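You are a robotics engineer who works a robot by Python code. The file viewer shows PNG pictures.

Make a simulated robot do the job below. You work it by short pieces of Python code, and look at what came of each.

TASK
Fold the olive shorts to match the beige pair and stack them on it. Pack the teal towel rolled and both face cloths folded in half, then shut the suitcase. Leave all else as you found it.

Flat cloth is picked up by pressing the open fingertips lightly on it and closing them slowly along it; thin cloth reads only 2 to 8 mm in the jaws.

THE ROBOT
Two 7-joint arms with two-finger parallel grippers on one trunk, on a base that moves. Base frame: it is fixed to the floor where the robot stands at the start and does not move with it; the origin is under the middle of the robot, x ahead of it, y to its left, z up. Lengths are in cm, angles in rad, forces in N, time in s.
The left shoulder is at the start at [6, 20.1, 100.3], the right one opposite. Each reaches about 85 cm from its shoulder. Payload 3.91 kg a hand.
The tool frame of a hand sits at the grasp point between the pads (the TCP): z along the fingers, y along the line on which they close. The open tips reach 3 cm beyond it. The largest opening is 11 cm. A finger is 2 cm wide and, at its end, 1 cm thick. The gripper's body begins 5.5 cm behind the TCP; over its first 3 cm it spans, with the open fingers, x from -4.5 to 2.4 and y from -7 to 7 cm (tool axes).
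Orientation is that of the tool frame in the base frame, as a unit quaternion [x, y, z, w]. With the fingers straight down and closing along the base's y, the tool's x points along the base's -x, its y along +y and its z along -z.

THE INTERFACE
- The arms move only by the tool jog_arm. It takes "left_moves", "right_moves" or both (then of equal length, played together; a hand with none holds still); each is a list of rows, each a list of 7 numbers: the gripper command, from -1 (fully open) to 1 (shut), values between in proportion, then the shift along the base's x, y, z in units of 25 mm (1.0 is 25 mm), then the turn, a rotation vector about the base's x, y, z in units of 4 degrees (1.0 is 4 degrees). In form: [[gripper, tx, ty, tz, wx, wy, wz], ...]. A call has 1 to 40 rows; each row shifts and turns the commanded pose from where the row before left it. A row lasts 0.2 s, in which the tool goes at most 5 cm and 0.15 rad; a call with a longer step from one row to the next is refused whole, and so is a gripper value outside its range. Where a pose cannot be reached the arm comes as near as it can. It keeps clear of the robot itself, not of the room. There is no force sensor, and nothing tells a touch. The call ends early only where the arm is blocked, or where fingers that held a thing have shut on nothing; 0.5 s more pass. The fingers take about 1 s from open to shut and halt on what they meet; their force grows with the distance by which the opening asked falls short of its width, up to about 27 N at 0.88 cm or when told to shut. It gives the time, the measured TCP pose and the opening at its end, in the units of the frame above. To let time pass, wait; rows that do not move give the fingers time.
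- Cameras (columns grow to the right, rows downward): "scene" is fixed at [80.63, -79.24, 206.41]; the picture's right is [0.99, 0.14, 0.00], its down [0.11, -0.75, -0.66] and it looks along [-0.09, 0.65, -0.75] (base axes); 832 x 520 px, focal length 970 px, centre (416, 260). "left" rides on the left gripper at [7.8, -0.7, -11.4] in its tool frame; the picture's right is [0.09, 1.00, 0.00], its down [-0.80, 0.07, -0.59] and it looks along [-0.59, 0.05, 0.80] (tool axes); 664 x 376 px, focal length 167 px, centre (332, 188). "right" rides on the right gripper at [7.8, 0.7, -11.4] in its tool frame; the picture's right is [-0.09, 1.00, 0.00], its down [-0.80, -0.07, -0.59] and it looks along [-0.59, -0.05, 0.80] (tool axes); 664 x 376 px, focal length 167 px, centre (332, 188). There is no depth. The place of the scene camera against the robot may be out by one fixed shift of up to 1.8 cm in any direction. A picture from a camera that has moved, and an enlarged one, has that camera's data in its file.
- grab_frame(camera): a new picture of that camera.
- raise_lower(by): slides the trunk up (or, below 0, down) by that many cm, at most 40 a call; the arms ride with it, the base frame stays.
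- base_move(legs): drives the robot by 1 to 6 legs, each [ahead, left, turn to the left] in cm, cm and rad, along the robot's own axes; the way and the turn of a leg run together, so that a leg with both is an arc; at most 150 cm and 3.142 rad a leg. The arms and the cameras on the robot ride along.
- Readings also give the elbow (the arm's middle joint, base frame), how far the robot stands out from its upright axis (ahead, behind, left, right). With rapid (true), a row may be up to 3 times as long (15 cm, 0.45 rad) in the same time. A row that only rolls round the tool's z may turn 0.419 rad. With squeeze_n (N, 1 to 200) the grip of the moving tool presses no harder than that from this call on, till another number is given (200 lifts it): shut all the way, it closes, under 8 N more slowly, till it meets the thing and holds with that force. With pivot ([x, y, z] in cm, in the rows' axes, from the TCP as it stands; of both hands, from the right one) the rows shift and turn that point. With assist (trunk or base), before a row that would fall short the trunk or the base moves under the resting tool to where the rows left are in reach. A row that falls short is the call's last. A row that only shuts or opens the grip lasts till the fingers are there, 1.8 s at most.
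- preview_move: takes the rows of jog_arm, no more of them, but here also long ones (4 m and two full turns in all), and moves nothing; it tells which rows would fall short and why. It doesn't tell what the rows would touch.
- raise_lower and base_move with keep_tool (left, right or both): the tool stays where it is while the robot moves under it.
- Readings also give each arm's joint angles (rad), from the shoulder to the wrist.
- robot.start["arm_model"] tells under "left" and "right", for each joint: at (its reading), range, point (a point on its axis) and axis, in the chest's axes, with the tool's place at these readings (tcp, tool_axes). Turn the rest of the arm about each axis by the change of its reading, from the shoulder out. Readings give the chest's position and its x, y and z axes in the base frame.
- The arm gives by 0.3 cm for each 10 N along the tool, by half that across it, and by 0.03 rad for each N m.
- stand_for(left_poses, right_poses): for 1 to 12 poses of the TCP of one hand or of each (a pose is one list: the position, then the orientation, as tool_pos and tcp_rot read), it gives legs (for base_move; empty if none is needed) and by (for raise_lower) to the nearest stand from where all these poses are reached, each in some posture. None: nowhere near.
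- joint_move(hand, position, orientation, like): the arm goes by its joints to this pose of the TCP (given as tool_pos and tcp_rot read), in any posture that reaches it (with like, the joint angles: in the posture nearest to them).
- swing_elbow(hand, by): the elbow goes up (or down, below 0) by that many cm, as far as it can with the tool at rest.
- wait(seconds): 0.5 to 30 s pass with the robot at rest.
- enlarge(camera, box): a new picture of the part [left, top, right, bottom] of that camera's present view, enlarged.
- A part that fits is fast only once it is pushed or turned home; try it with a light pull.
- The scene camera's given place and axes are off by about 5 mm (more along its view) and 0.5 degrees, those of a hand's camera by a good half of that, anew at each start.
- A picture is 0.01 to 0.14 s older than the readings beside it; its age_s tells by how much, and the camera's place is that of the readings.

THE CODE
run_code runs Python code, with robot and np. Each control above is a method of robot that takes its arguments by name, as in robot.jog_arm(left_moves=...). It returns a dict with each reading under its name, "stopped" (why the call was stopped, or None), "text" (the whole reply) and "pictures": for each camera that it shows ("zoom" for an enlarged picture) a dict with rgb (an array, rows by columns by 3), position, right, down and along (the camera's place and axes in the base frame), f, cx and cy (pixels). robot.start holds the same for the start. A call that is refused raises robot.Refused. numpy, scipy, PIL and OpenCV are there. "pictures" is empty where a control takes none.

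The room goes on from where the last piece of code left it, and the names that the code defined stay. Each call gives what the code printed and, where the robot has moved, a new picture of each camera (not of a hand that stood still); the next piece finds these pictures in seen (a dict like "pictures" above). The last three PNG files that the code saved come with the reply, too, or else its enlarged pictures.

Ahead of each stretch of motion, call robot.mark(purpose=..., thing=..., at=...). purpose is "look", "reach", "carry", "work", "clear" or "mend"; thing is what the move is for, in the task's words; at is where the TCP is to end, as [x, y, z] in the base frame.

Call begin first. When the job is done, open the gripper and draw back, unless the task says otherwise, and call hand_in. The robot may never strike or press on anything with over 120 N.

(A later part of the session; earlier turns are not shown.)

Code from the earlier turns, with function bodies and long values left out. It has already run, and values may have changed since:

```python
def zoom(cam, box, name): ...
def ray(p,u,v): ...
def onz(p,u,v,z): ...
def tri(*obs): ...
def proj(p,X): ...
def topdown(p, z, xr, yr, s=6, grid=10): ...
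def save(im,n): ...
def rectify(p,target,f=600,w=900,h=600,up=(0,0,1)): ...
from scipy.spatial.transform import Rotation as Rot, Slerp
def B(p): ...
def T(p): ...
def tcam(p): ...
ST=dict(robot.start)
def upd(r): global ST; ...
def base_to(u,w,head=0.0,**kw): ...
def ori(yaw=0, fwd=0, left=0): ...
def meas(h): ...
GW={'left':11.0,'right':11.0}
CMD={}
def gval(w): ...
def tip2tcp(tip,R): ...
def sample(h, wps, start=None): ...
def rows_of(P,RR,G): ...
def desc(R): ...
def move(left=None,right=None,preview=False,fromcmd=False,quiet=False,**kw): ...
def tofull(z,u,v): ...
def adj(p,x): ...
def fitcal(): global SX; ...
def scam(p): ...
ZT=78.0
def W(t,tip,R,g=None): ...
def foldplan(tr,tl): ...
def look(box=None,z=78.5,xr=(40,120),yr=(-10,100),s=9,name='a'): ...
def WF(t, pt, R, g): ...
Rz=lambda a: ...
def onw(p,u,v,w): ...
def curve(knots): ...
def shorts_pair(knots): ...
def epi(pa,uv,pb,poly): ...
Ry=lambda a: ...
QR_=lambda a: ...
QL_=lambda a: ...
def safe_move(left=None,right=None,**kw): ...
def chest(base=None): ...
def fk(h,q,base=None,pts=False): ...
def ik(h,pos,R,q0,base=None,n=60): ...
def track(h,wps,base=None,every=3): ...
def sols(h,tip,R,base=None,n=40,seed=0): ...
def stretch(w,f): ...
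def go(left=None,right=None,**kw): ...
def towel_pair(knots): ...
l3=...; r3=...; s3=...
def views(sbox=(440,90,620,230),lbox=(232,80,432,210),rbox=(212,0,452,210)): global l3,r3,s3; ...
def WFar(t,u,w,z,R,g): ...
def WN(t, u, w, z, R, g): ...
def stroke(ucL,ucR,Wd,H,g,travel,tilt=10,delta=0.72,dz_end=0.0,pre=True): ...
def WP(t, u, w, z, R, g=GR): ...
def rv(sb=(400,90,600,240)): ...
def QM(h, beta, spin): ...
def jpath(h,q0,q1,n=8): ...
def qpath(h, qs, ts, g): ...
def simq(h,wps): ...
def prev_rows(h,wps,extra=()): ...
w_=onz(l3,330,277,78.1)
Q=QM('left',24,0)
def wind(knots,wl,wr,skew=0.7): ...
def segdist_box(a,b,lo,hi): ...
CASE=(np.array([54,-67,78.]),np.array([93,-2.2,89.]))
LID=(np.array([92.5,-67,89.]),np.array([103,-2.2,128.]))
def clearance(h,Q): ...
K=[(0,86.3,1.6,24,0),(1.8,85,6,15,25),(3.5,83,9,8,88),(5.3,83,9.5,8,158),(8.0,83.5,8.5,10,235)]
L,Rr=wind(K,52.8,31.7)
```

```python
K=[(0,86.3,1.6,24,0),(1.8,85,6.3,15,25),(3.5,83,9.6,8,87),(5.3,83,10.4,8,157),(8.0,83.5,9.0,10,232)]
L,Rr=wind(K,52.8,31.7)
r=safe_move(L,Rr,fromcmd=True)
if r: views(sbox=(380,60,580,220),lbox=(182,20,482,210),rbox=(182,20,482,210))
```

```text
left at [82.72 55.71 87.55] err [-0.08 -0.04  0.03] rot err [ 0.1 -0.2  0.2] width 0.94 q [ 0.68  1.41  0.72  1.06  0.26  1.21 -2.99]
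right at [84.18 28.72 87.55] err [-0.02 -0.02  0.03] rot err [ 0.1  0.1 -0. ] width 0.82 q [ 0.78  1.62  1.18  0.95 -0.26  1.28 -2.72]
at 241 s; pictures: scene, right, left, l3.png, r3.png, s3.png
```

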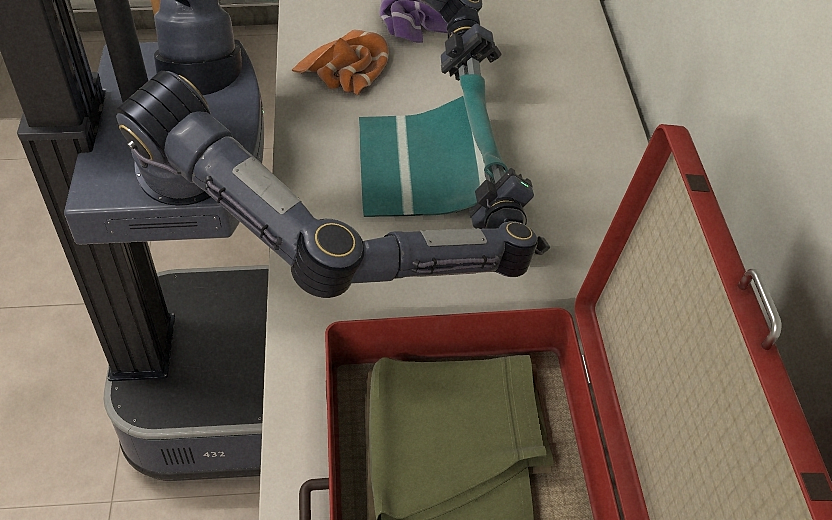

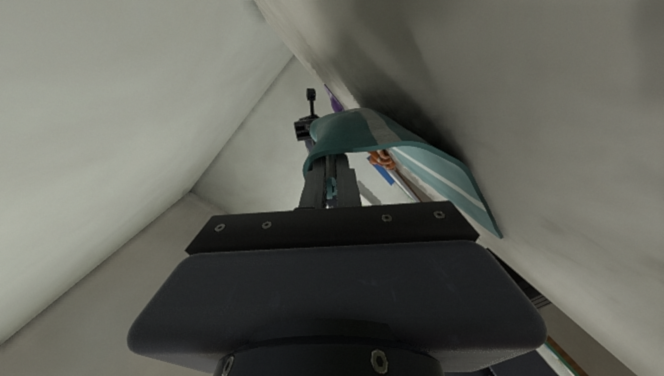

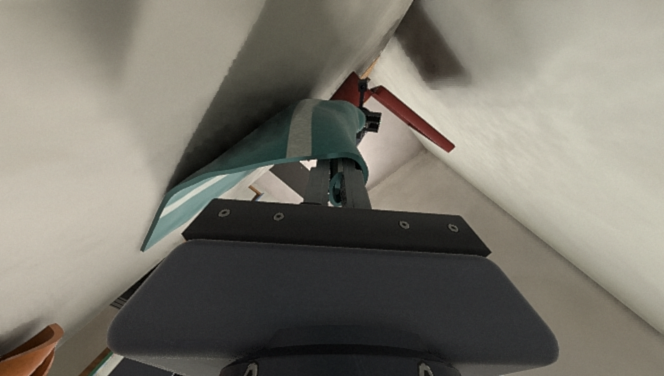

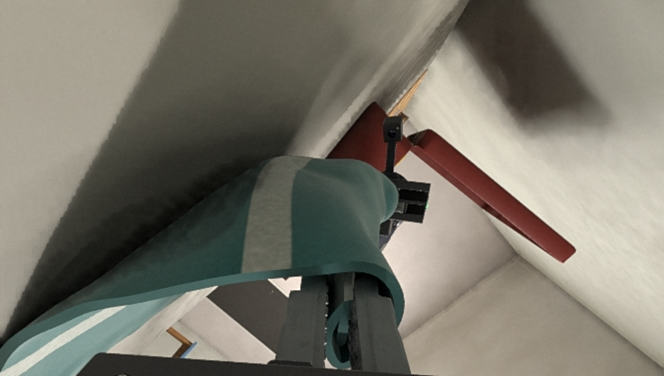

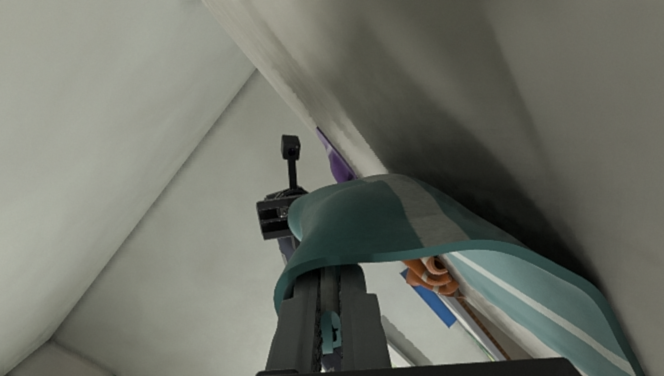

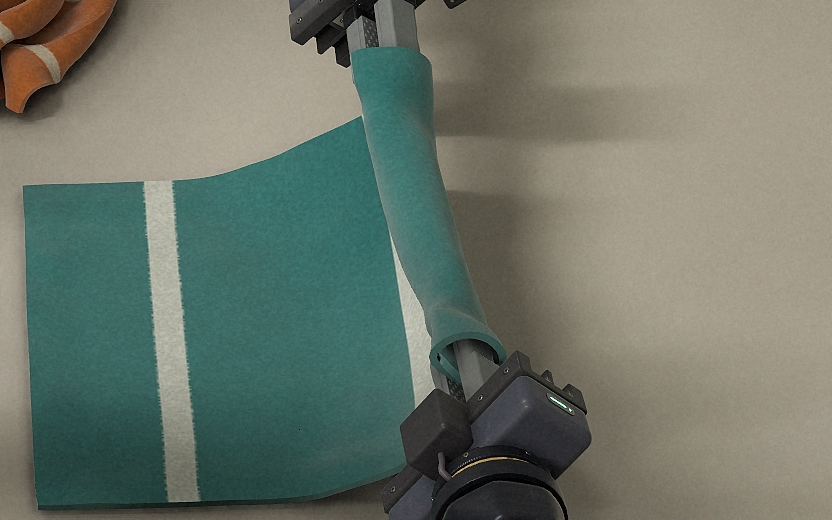

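```python
K=[(0,83.5,9.0,10,232),(0.8,85.5,6.0,15,232),(1.6,86.8,3.2,20,230)]
L,Rr=wind(K,52.8,31.7)
def withdraw(h,u,w,hh,b,s,t0,g):
    Q=QM(h,b,s);d=Q.apply([0,0,1]);p=np.array([u,w,ZT+hh])
    return [W(t0+0.2,p,Q,0),W(t0+0.4,p,Q,g),W(t0+1.0,p,Q,g),W(t0+2.0,p-4.2*d*[1,1,0.5],Q,g),W(t0+2.6,p-5.2*d+[0,0,1.4],Q,g)]
L+=withdraw('left',86.1,52.8,3.2,20,230,1.6,2.0);Rr+=withdraw('right',87.5,31.7,3.2,20,230,1.6,2.0)
print(clearance('right',simq('right',Rr)[0]))
r=safe_move(L,Rr,fromcmd=True)
if r: views(sbox=(400,70,600,230),lbox=(182,20,482,210),rbox=(182,20,482,210))
```

```text
[ 7.63 11.24  8.54  3.41 11.24 21.59]
left at [86.07 60.5  85.4 ] err [-0.03 -0.01 -0.  ] rot err [-0.1 -0.3 -0.1] width 1.95 q [ 0.62  1.44  0.7   0.8   0.11  1.33 -2.87]
right at [87.51 23.94 85.46] err [ 0.01 -0.05  0.06] rot err [0.1 0.1 0.2] width 2.02 q [ 0.66  1.59  1.1   0.65 -0.31  1.43 -2.71]
at 246 s; pictures: scene, right, left, l3.png, r3.png, s3.png
```

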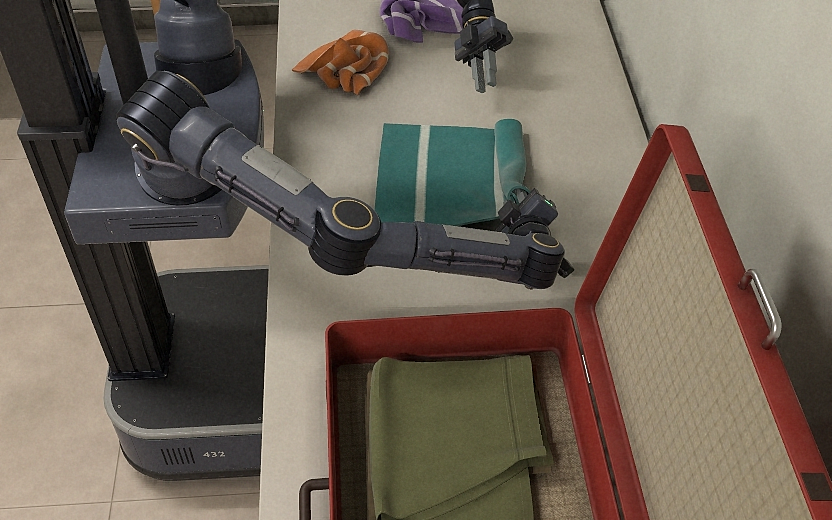

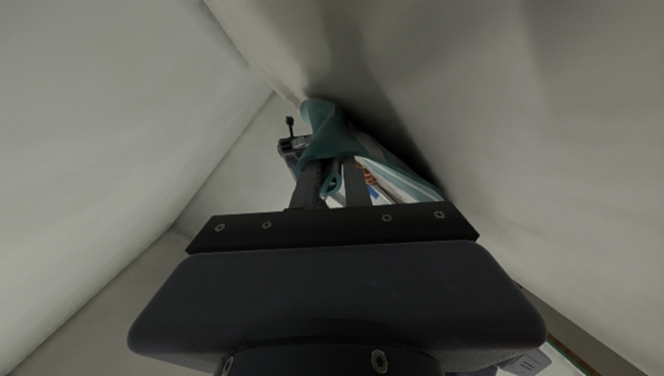

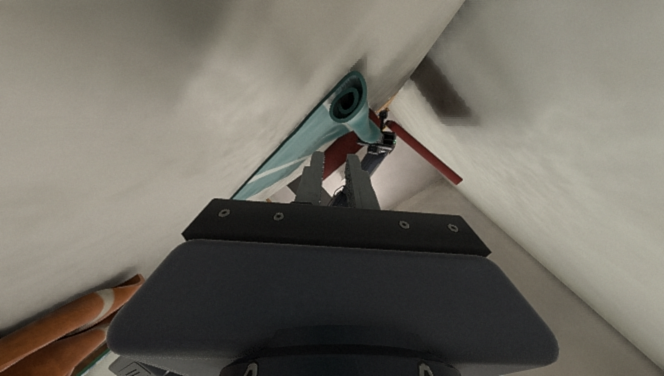

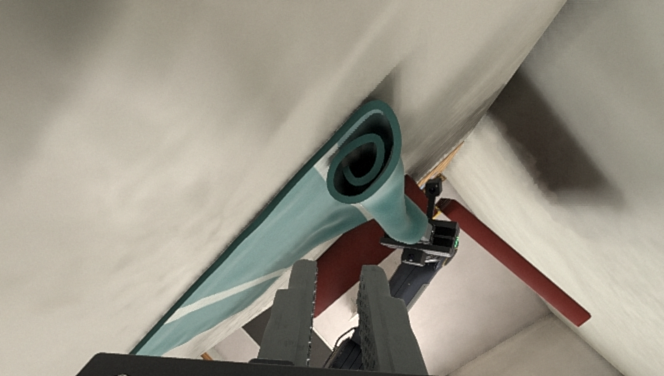

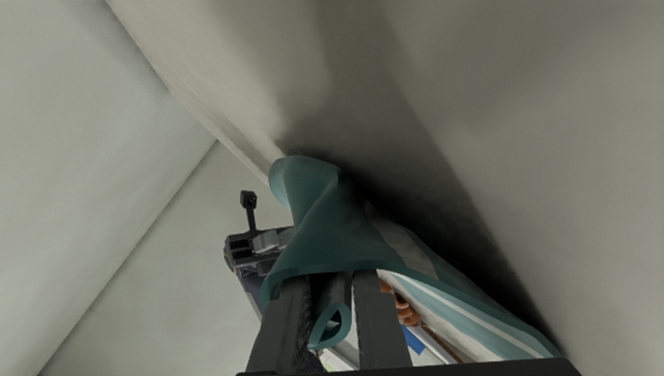

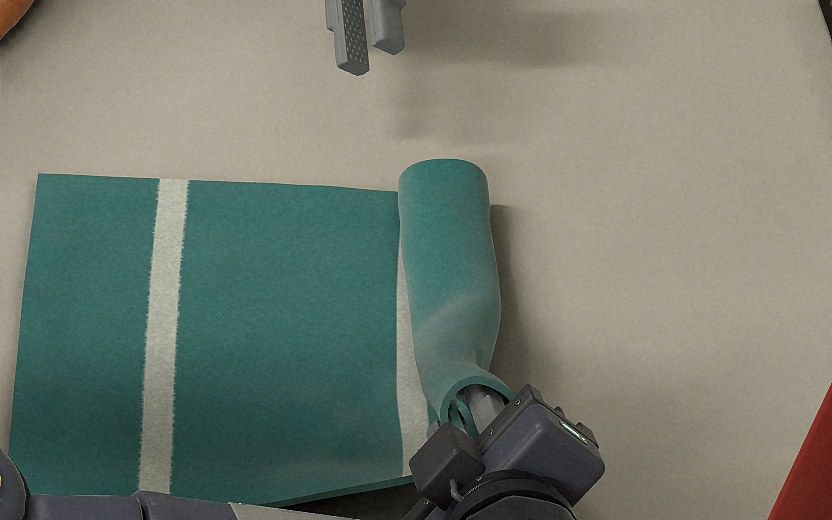

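```python
w_=onz(l3,345,122,78.05);print(w_,onz(l3,300,170,78.05),onz(l3,200,280,78.05))
for ww in (w_[1],):
    print([onw(l3,u,v,ww)[[0,2]] for u,v in((378,99),(400,140),(385,185),(350,203),(328,180),(362,160))])
print('scene',[onz(s3,u,v,80) for u,v in((399,195),(490,200),(405,280),(499,290))],onz(s3,397,191,78.45),onz(s3,38,174,78.45),onz(s3,10,450,78.45))
save(topdown(s3,78.45,(55,100),(15,65),14,5),'a')
```

```text
[91.07 52.15 78.05] [87.57 52.7  78.05] [77.79 53.73 78.05]
[array([93.03, 78.57]), array([92.64, 80.89]), array([90.61, 82.05]), array([88.45, 81.36]), array([88.34, 79.5 ]), array([90.5 , 80.14])]
scene [array([87.17, 50.1 , 80.  ]), array([92.61, 49.32, 80.  ]), array([86.6 , 42.54, 80.  ]), array([92.02, 41.35, 80.  ])] [87.41 52.24 78.45] [65.5  55.13 78.45] [62.83 31.45 78.45]
at 246 s; pictures: a.png
```

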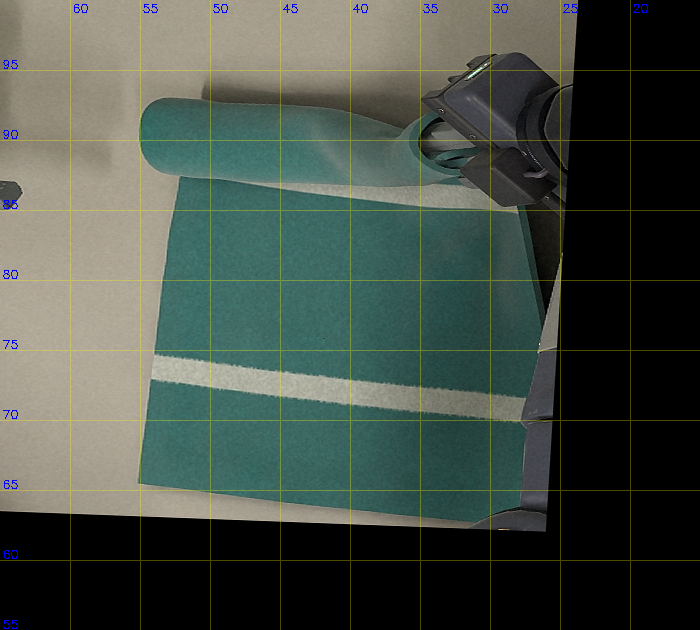

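```python
def unspin_rows(h,deg,g):
    prof=np.array([0.35,0.75]+[1]*int(np.ceil(np.radians(abs(deg))/0.40-2.2))+[0.75,0.35]);prof=prof/prof.sum()*np.radians(deg)
    z=CMD[h][1].apply([0,0,1])*(1 if h=='left' else -1)
    gs=np.linspace(GW[h],g,len(prof)+1)[1:]
    return [[gval(gi),0,0,0]+[float(x) for x in B(-z*a)/np.radians(4)] for a,gi in zip(prof,gs)]
def unspin_then(hs,deg,g,wps,**kw):
    args={};ends={}
    for h in hs:
        rows=unspin_rows(h,deg,g)
        p,R=CMD[h];R2=R*Rot.from_euler('z',-deg*(1 if h=='left' else -1),degrees=True)
        old=GW[h];GW[h]=g
        P,RR,G=sample(h,wps[h],(p,R2));GW[h]=old
        args[h+'_moves']=rows+rows_of(P,RR,G);ends[h]=(P[-1],RR[-1],G[-1])
    t=robot.preview_move(**args)['text']
    if 'every row' not in t: print('NOT MOVED',t);return None
    r=upd(robot.jog_arm(**args,**kw))
    for h,(p,R,g_) in ends.items():
        CMD[h]=(p,R);GW[h]=g_;m,Rm=meas(h)
        print(h,'at',m,'err',m-p,'rot err',np.degrees((Rm*R.inv()).as_rotvec()).round(1),'width',ST[h+'_gripper_width'],'q',np.round(ST[h+'_joint angles'],2))
    if r['stopped']: print('STOPPED',r['text'])
    return r
robot.mark(purpose='reach',thing='teal towel',at=B([90,51.5,81]).tolist())
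Q=QM('left',20,0)
r=unspin_then(['left'],230,7.0,{'left':[W(1.2,[90.0,52.5,82.3],Q,7.0),W(2.0,[90.0,48.6,80.1],Q,7.0)]})
if r: views(sbox=(400,70,600,230),lbox=(212,60,452,210),rbox=(182,20,482,210))
```

```text
left at [89.93 51.47 81.11] err [-0.07  0.05 -0.02] rot err [-0.2 -0.2 -0.2] width 6.96 q [0.27 1.61 0.11 0.5  0.74 1.38 1.02]
at 252 s; pictures: scene, left, l3.png, r3.png, s3.png
```

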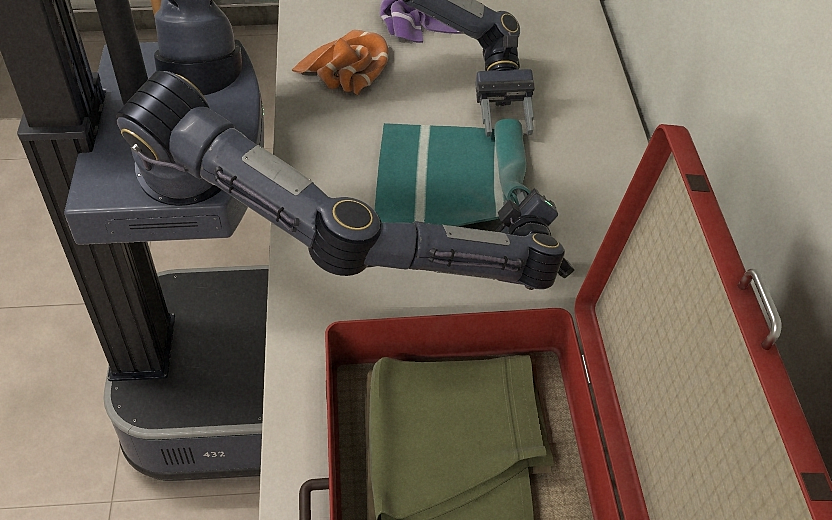

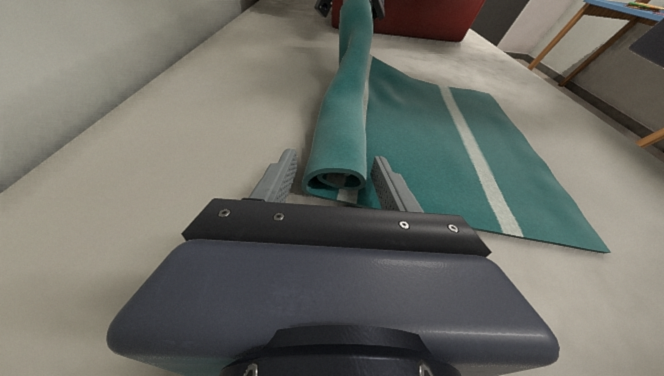

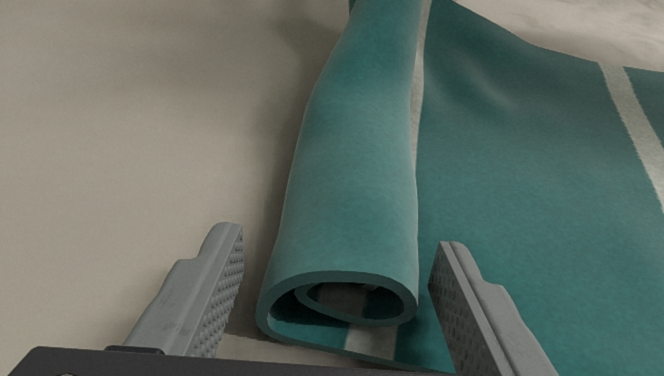

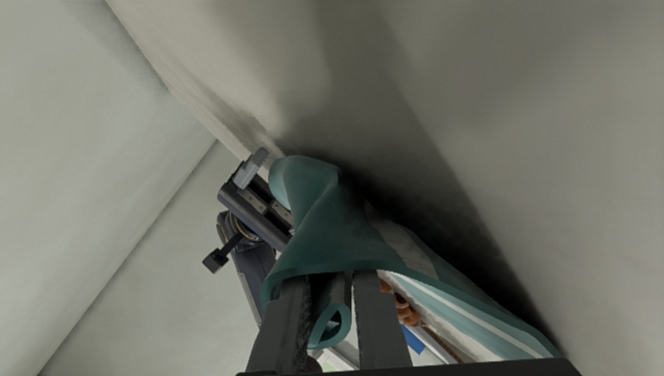

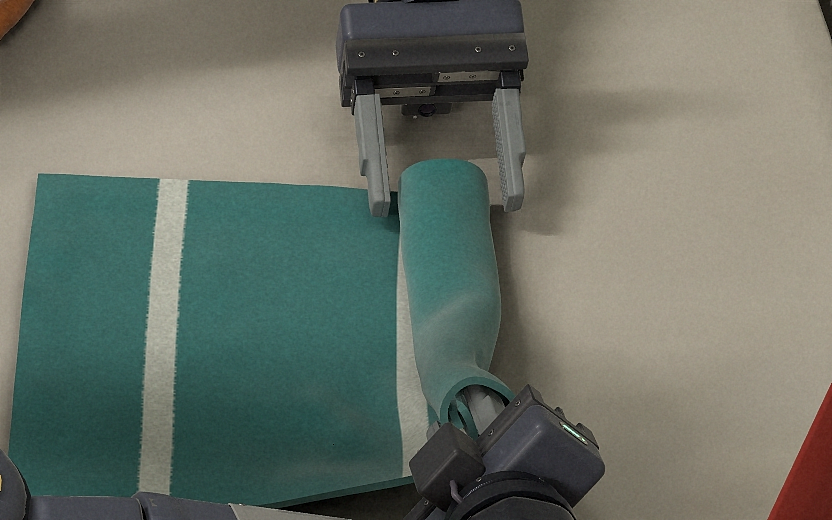

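```python
robot.mark(purpose='work',thing='teal towel',at=B([87.5,56,81]).tolist())
Q=QM('left',20,0);Qr=QM('right',20,230)
L=[W(1.4,[90.0,48.6,80.1],Q,2.6),W(1.6,[90,48.6,80.1],Q,0),W(2.2,[90,48.6,80.1],Q,0),W(4.0,[87.5,53.3,80.1],Q,0)]
Rr=[W(1.6,[88.3,26.8,81.3],Qr,2.0),W(2.2,[88.3,26.8,81.3],Qr,2.0),W(4.0,[88.0,26.3,81.6],Qr,2.0)]
print(clearance('right',simq('right',Rr)[0]))
r=go(L,Rr,fromcmd=True,squeeze_n=8)
if r: views(sbox=(400,70,600,230),lbox=(212,20,452,210),rbox=(182,20,482,210))
```

```text
[ 6.45 13.32  7.83  3.51 11.34 21.68]
left at [87.44 56.21 81.17] err [-0.06  0.09  0.04] rot err [-0.1  0.   0. ] width 2.02 q [0.36 1.5  0.1  0.67 0.73 1.38 0.94]
right at [88.08 23.48 82.61] err [ 0.08 -0.   -0.02] rot err [0.2 0.1 0.3] width 2.02 q [ 0.61  1.66  1.09  0.49 -0.31  1.5  -2.78]
at 256 s; pictures: scene, right, left, l3.png, r3.png, s3.png
```

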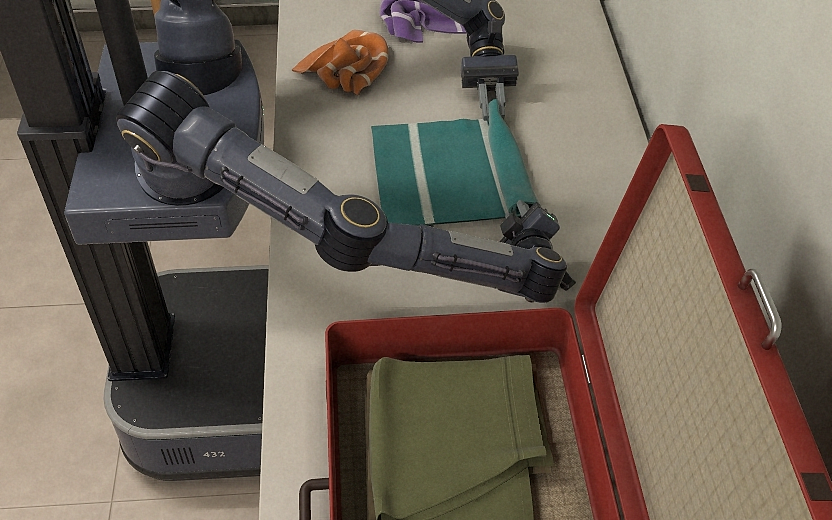

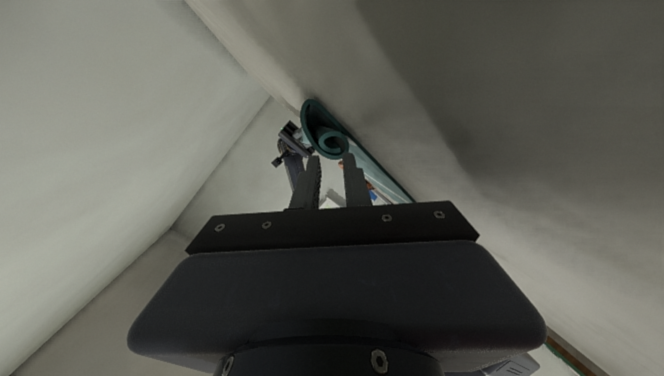

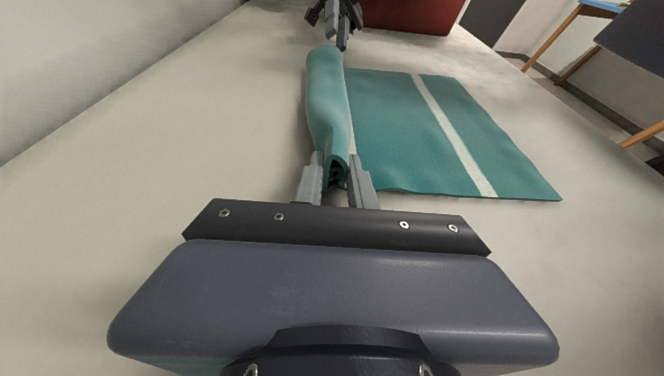

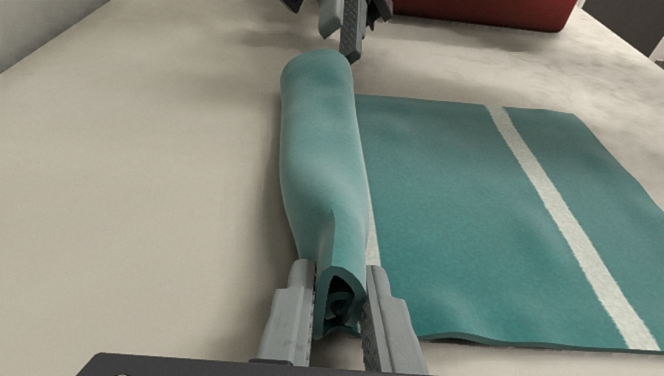

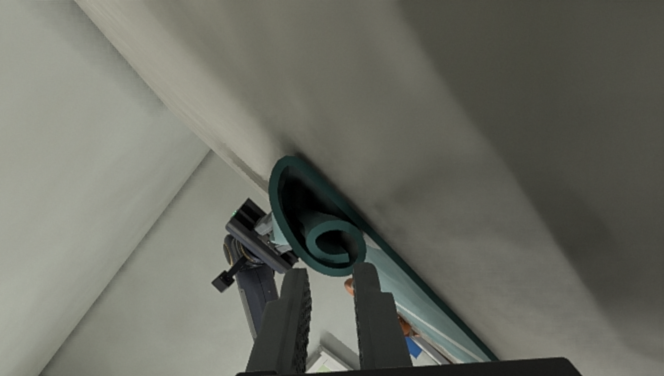

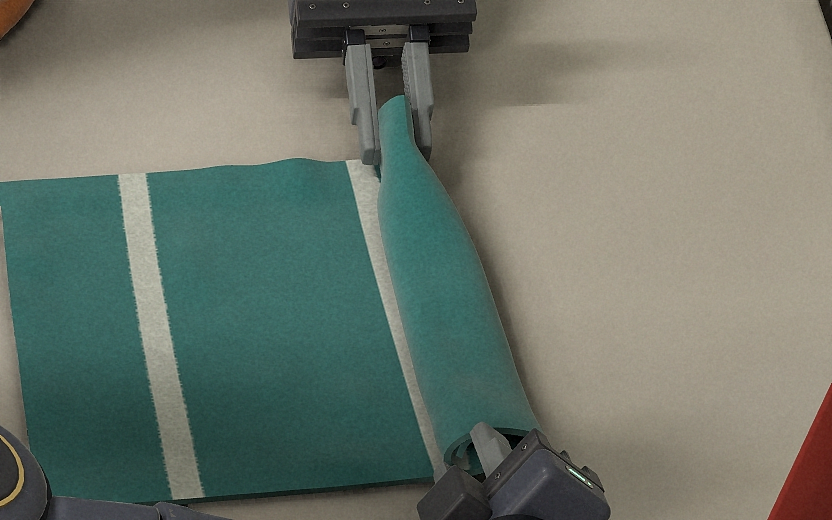

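```python
w_=onz(r3,320,178,78.05);print(w_,onz(r3,400,260,78.05),onz(s3,420,484,78.05))
print([onw(r3,u,v,w_[1])[[0,2]] for u,v in((290,155),(269,190),(290,250),(335,276),(366,245))])
print([onz(s3,u,v,80) for u,v in((428,420),(530,400),(400,300),(495,295))])
```

```text
[91.48 28.29 78.05] [85.54 27.81 78.05] [85.77 27.77 78.05]
[array([93.17, 78.32]), array([92.93, 80.15]), array([90.36, 81.63]), array([87.6 , 81.07]), array([87.43, 78.72])]
[array([86.47, 30.87, 80.  ]), array([92.47, 32.12, 80.  ]), array([86.1 , 40.84, 80.  ]), array([91.72, 40.93, 80.  ])]
at 256 s; pictures: none, as the robot has not moved
```

```python
def build(h,segs):
    p,R=CMD[h];g=GW[h];old=(CMD[h],GW[h]);rows=[]
    for s in segs:
        CMD[h]=(p,R);GW[h]=g
        if s[0]=='unspin':
            rows+=unspin_rows(h,s[1],s[2]);R=R*Rot.from_euler('z',-s[1]*(1 if h=='left' else -1),degrees=True);g=s[2]
        else:
            P,RR,G=sample(h,s,(p,R));rows+=rows_of(P,RR,G);p,R,g=P[-1],RR[-1],G[-1]
    CMD[h],GW[h]=old
    return rows,(p,R,g)
def run_segs(segs,**kw):
    args={};ends={}
    for h,s in segs.items(): args[h+'_moves'],ends[h]=build(h,s)
    n=max(len(v) for v in args.values())
    for v in args.values():
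        while len(v)<n:v.append([v[-1][0],0,0,0,0,0,0])
    t=robot.preview_move(**{k:v[:40] for k,v in args.items()})['text']
    if 'every row' not in t: print('NOT MOVED',t);return None
    for i in range(0,n,40):
        r=upd(robot.jog_arm(**{k:v[i:i+40] for k,v in args.items()},**kw))
        if r['stopped']: print('STOPPED',r['text']);break
    for h,(p,R,g_) in ends.items():
        CMD[h]=(p,R);GW[h]=g_;m,Rm=meas(h)
        print(h,'at',m,'err',m-p,'rot err',np.degrees((Rm*R.inv()).as_rotvec()).round(1),'width',ST[h+'_gripper_width'],'q',np.round(ST[h+'_joint angles'],2))
    return r
robot.mark(purpose='reach',thing='teal towel',at=B([89.8,28.3,81.3]).tolist())
Q=Rz(-3)*QM('right',22,0)
r=run_segs({'right':[[W(0.8,[87.6,25.6,84.6],Qr,2.0)],('unspin',230,7.8),[W(1.0,[89.8,27.6,82.6],Q,7.8),W(1.8,[89.9,31.2,80.1],Q,7.8)]]})
if r:
    views(sbox=(400,70,600,230),lbox=(212,20,452,210),rbox=(212,60,452,210))
```

```text
right at [89.79 28.39 81.2 ] err [ 0.04 -0.04 -0.02] rot err [ 0.1  0.2 -0.2] width 7.81 q [0.46 1.58 0.52 0.55 0.27 1.32 1.13]
at 261 s; pictures: scene, right, l3.png, r3.png, s3.png
```

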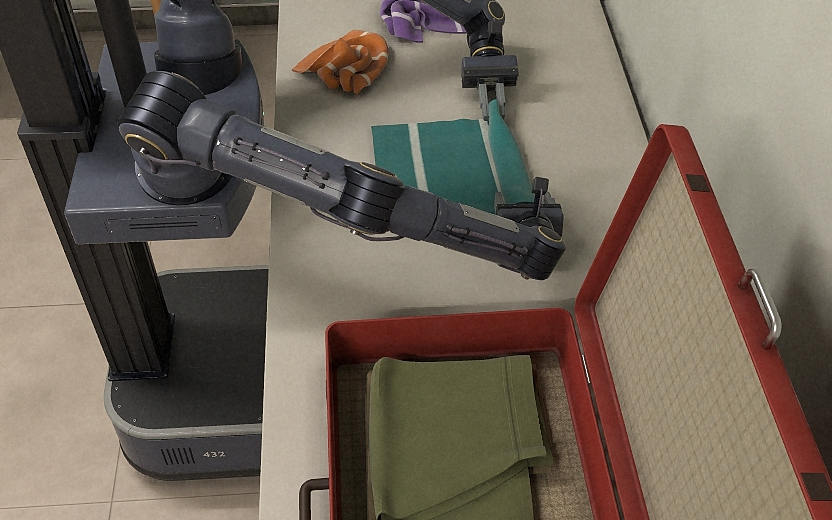

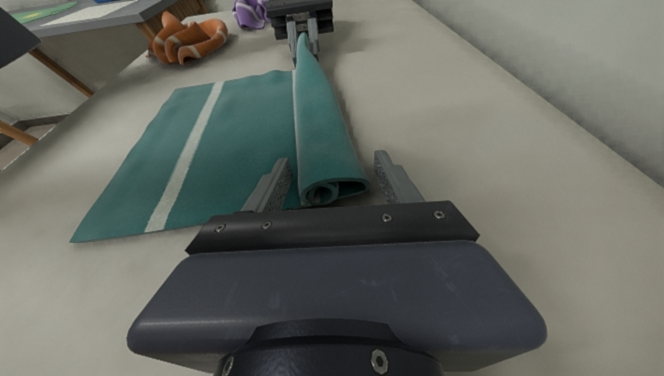

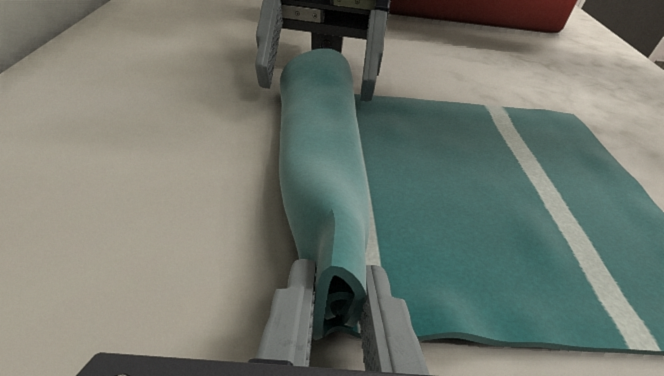

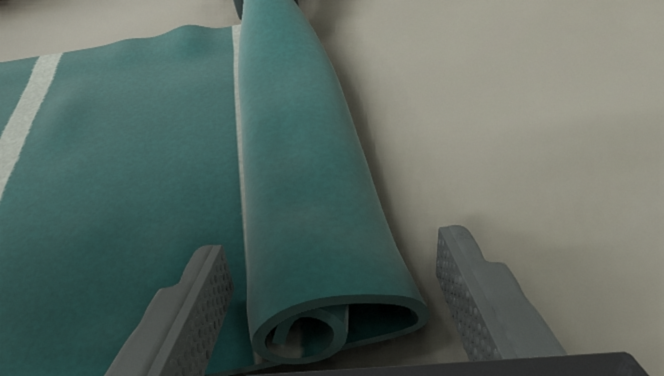

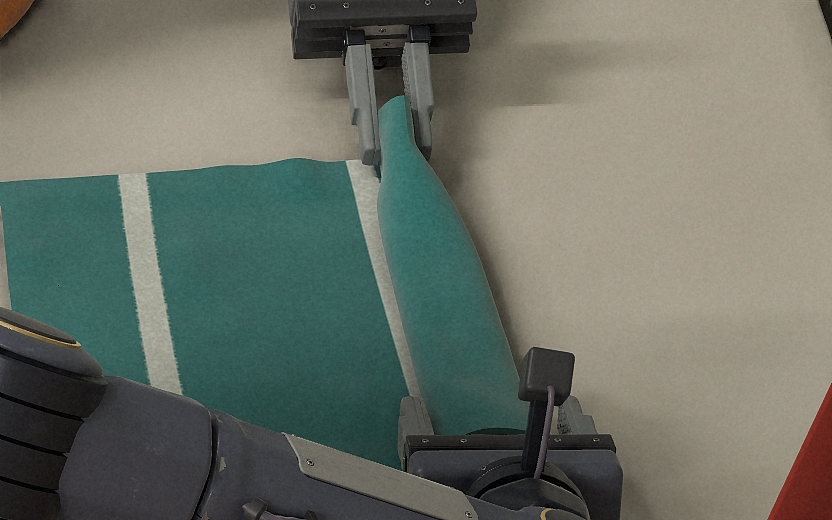

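```python
robot.mark(purpose='work',thing='teal towel',at=B([82,42,87]).tolist())
Q=QM('right',20,0)
r=go(None,[W(1.6,[88.7,31.2,80.1],Q,2.6),W(1.8,[88.7,31.2,80.1],Q,0),W(2.4,[88.7,31.2,80.1],Q,0)],fromcmd=True,squeeze_n=8)
K=[(0,88.1,2.1,20,0),(1.8,85.3,6.3,14,25),(3.5,82,9.6,8,87),(5.3,80.5,10.4,8,157),(8.0,80.5,9.0,10,232)]
L,Rr=wind(K,53.3,31.2,0.6)
print(clearance('right',simq('right',Rr)[0]))
r=safe_move(L,Rr,fromcmd=True)
if r: views(sbox=(380,60,580,220),lbox=(182,20,482,210),rbox=(182,20,482,210))
```

```text
right at [88.77 28.34 81.13] err [ 0.07 -0.04  0.  ] rot err [ 0.1 -0.  -0.1] width 1.5 q [0.46 1.6  0.53 0.52 0.27 1.4  1.1 ]
[ 6.54  7.17 11.97  4.54 10.19 17.47]
left at [79.83 56.27 87.57] err [-0.07  0.02  0.05] rot err [ 0.2 -0.3 -0.1] width 1.18 q [ 0.84  1.47  0.95  1.2  -0.02  1.13 -2.86]
right at [81.07 28.29 87.57] err [-0.03  0.05  0.05] rot err [-0.2  0.2  0.1] width 1.25 q [ 0.92  1.72  1.39  1.12 -0.55  1.27 -2.57]
at 276 s; pictures: scene, right, left, l3.png, r3.png, s3.png
```

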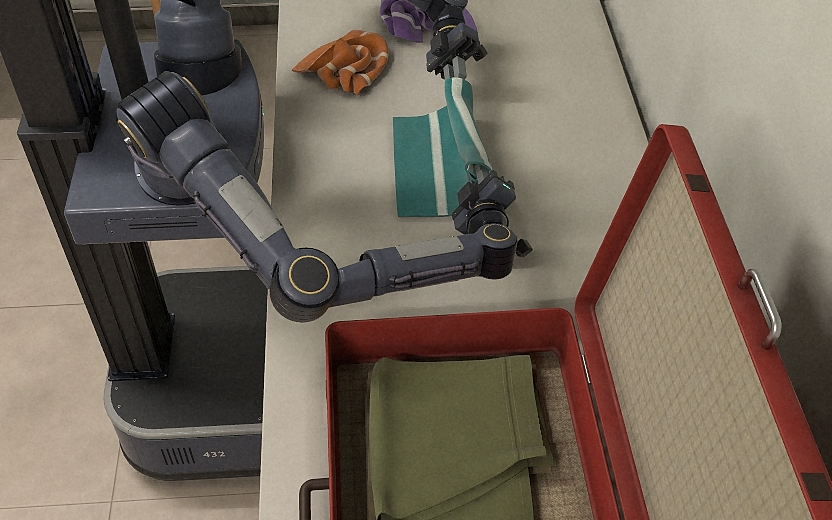

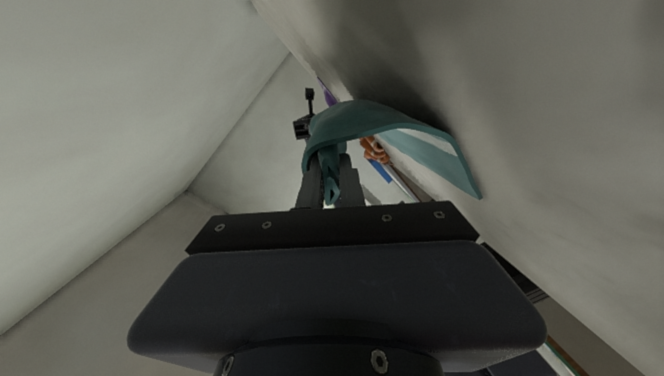

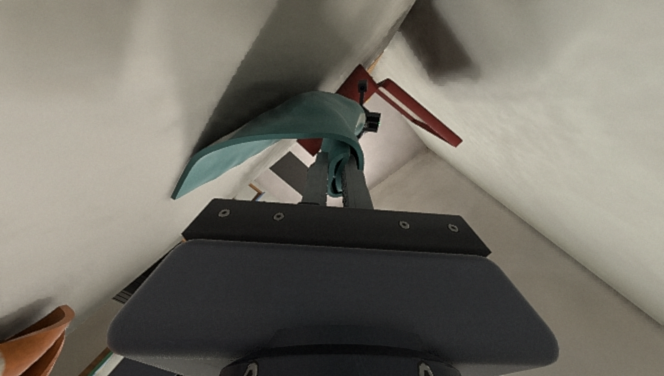

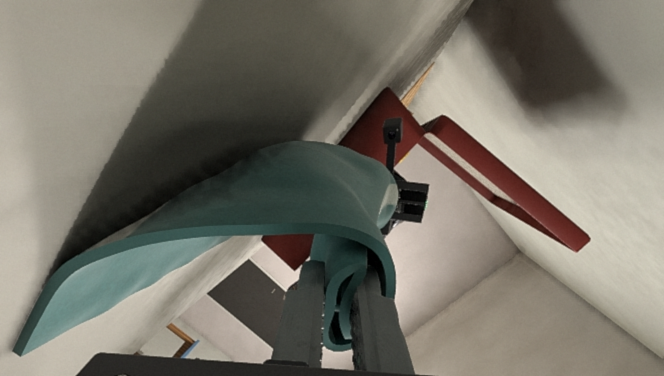

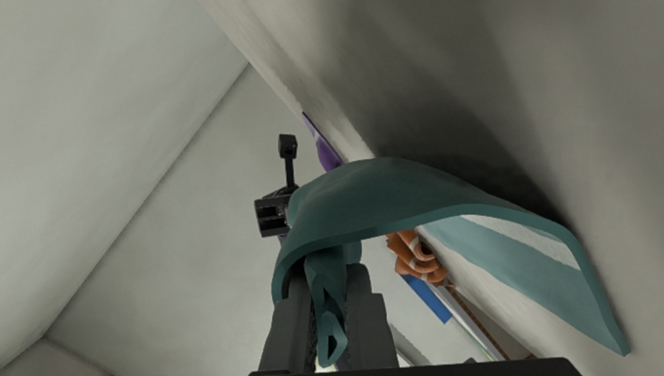

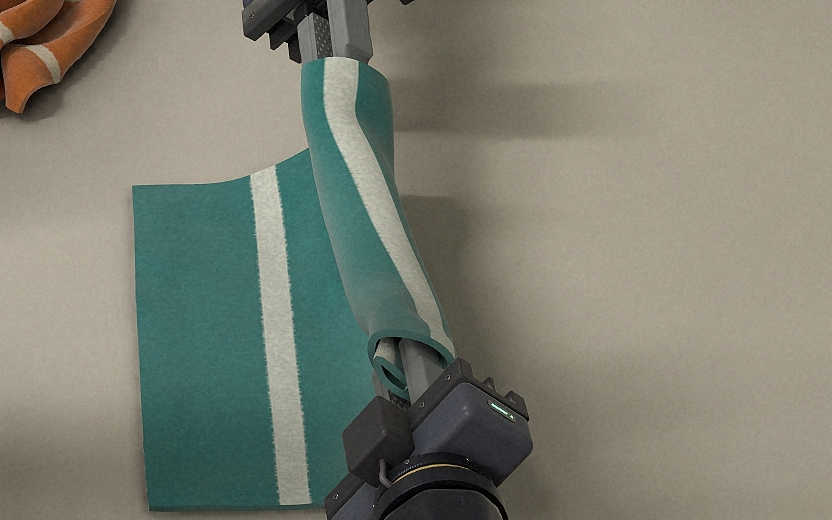

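```python
K=[(0,80.5,9.0,10,232),(0.8,82.5,6.3,15,230),(1.6,84.0,3.6,20,228)]
L,Rr=wind(K,53.3,31.2,0.6)
L+=withdraw('left',83.4,53.3,3.6,20,228,1.6,2.4)
print(clearance('right',simq('right',Rr)[0]),simq('right',Rr)[0][-1])
```

```text
[ 6.67  7.22 13.79  3.62 11.64 17.55] [ 0.77  1.72  1.32  0.89 -0.61  1.29 -2.55]
at 276 s; pictures: none, as the robot has not moved
```

```python
r=upd(robot.swing_elbow(hand='right',by=8));print(r['stopped'],T(r['right_elbow']),r['right_joint angles'],meas('right')[0]-CMD['right'][0])
print(clearance('right',simq('right',Rr)[0]),simq('right',Rr)[0][-1])
r=safe_move(L,Rr)
if r: views(sbox=(380,70,580,230),lbox=(182,20,482,210),rbox=(182,20,482,210))
```

```text
None [ 53.82  -1.52 103.7 ] [0.819, 1.487, 0.963, 1.117, -0.033, 1.19, -2.845] [-0.02 -0.02  0.09]
[ 9.47 14.47 13.79  3.62 11.64 25.16] [ 0.68  1.54  0.87  0.88 -0.1   1.21 -2.77]
left at [83.39 61.02 85.76] err [-0.01  0.02 -0.04] rot err [-0.1 -0.1 -0.1] width 2.38 q [ 0.75  1.44  0.87  0.97 -0.07  1.25 -2.77]
right at [84.63 28.39 82.62] err [ 0.03  0.01 -0.01] rot err [ 0.3 -0.1  0.3] width 1.25 q [ 0.68  1.54  0.87  0.89 -0.1   1.22 -2.78]
at 282 s; pictures: scene, right, left, l3.png, r3.png, s3.png
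```

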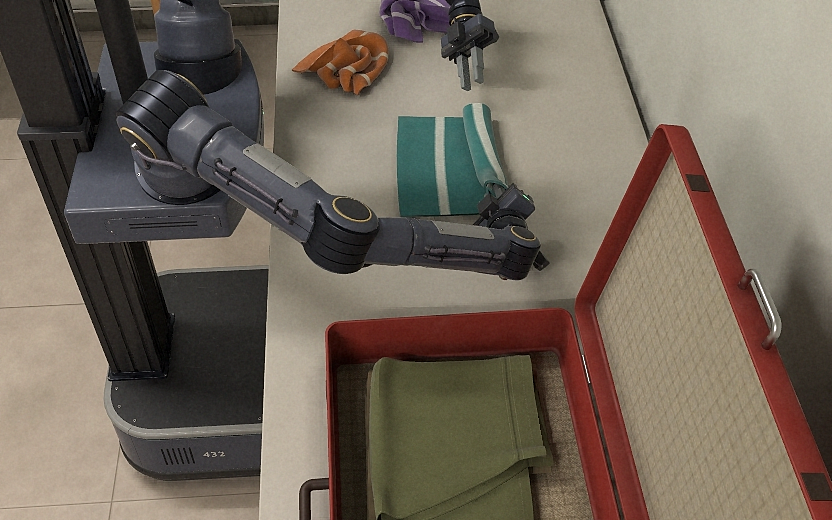

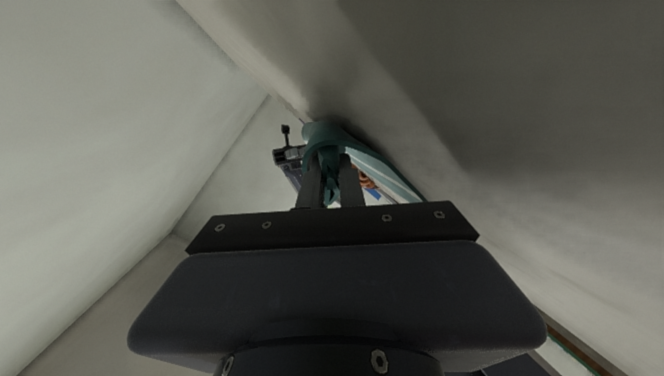

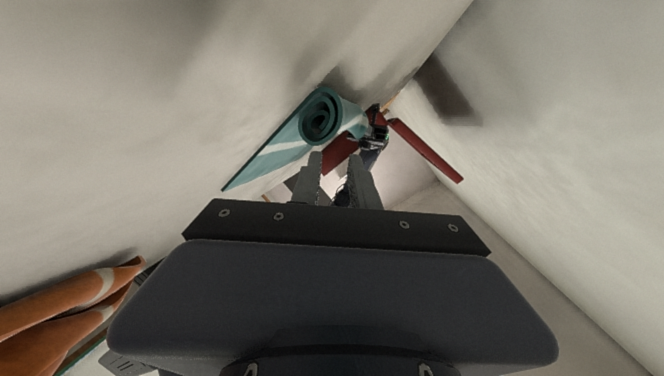

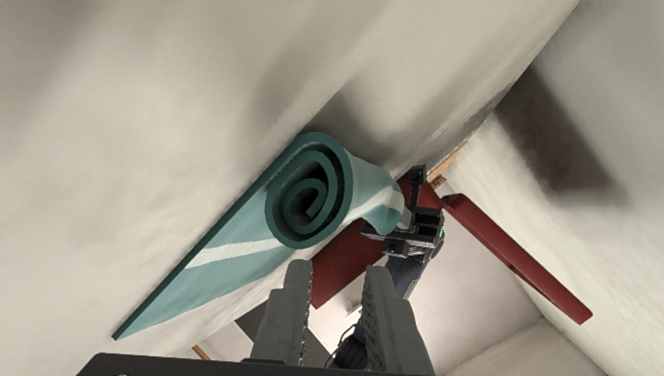

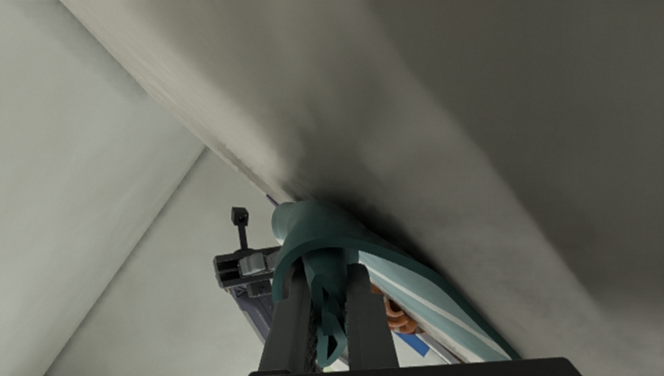

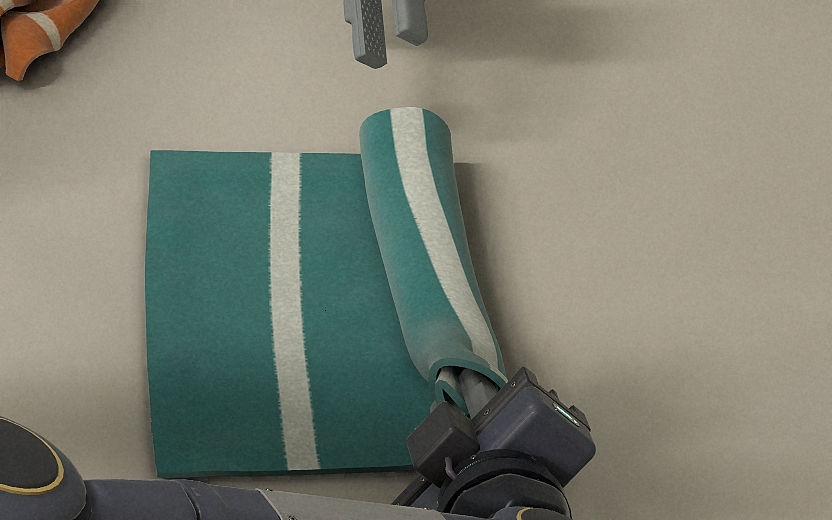

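```python
w_=onz(l3,290,145,78.05);print(w_)
E=np.array([onw(l3,u,v,w_[1])[[0,2]] for u,v in((318,131),(352,165),(345,220),(300,249),(266,215))]);print(E)
fb=[onz(s3,u,v,80.3) for u,v in((360,150),(454,150))];print(fb,onz(s3,360,154,78.45),onz(s3,151,150,78.45),onz(s3,157,476,78.45))
```

```text
[85.7  56.18 78.05]
[[87.14 78.59]
 [87.42 80.82]
 [85.52 82.52]
 [82.64 82.03]
 [82.39 79.5 ]]
[array([81.24, 54.28, 80.3 ]), array([87.  , 53.94, 80.3 ])] [81.5  56.08 78.45] [68.58 57.23 78.45] [67.35 29.13 78.45]
at 282 s; pictures: none, as the robot has not moved
```

```python
robot.mark(purpose='reach',thing='teal towel',at=B([84.4,55.8,81.5]).tolist())
Q=QM('left',20,-12)
r=run_segs({'left':[('unspin',240,7.6),[W(0.8,[84.4,56.0,82.6],Q,7.6),W(1.6,[84.4,53.0,80.55],Q,7.6),W(3.0,[84.4,53.0,80.55],Q,3.0),W(3.2,[84.4,53.0,80.55],Q,0),W(3.8,[84.4,53.0,80.55],Q,0)]]},squeeze_n=8)
if r:
    robot.mark(purpose='clear',thing='teal towel',at=B([84.6,23.5,85.7]).tolist())
    Rr=withdraw('right',84.6,31.2,3.6,20,228,0,2.4)
    r=safe_move(None,Rr,fromcmd=True)
    views(sbox=(380,70,580,230),lbox=(182,20,482,210),rbox=(182,20,482,210))
```

```text
left at [84.46 55.83 81.54] err [ 0.06  0.01 -0.04] rot err [-0.1  0.2 -0.1] width 2.42 q [0.38 1.41 0.11 0.9  0.73 1.29 1.06]
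right at [84.63 23.42 85.82] err [ 0.03 -0.07  0.02] rot err [ 0.3 -0.1  0.3] width 2.43 q [ 0.72  1.46  0.88  0.86 -0.09  1.32 -2.76]
at 295 s; pictures: scene, right, left, l3.png, r3.png, s3.png
```

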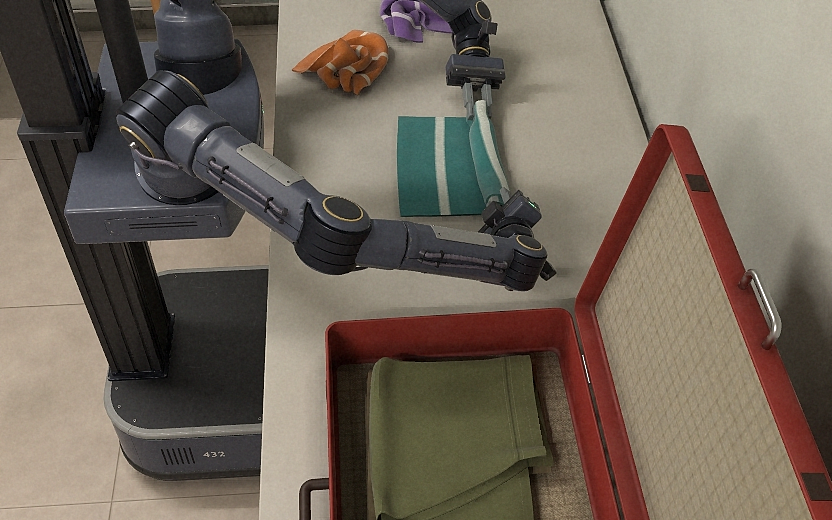

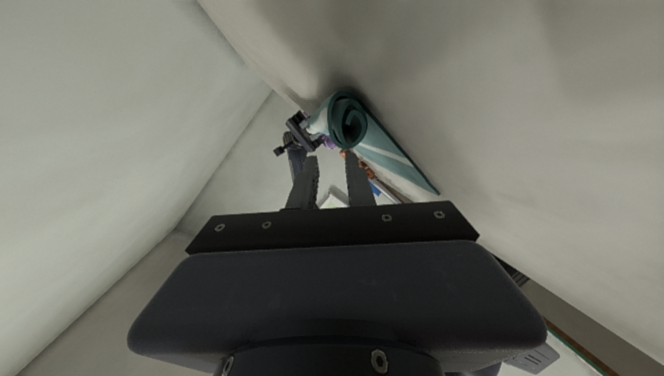

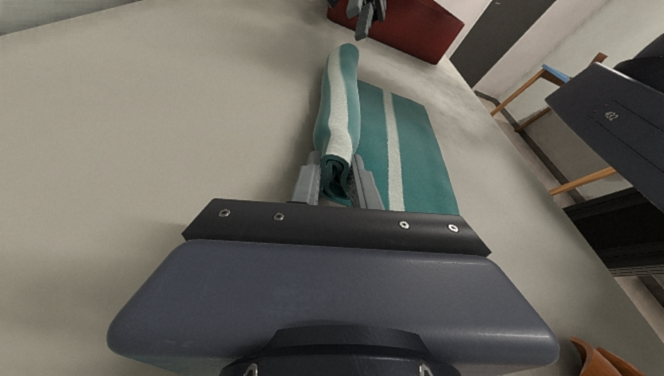

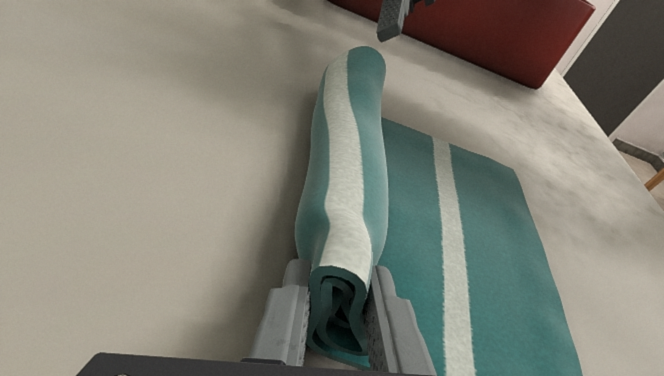

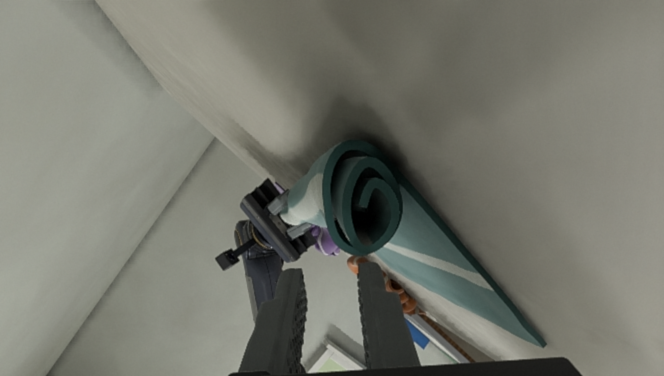

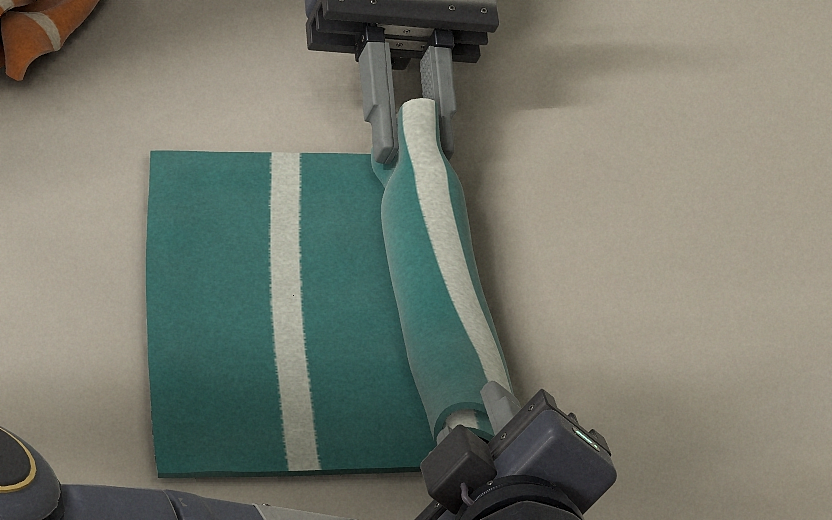

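```python
views()
print(meas('left')[0],meas('right')[0])
for px in [(350,138),(322,190),(352,256),(403,200),(385,160)]:
    pass
print(r3['rgb'].shape)
```

```text
[84.46 55.83 81.54] [84.63 23.42 85.82]
(376, 664, 3)
at 295 s; pictures: l3.png, r3.png, s3.png
```

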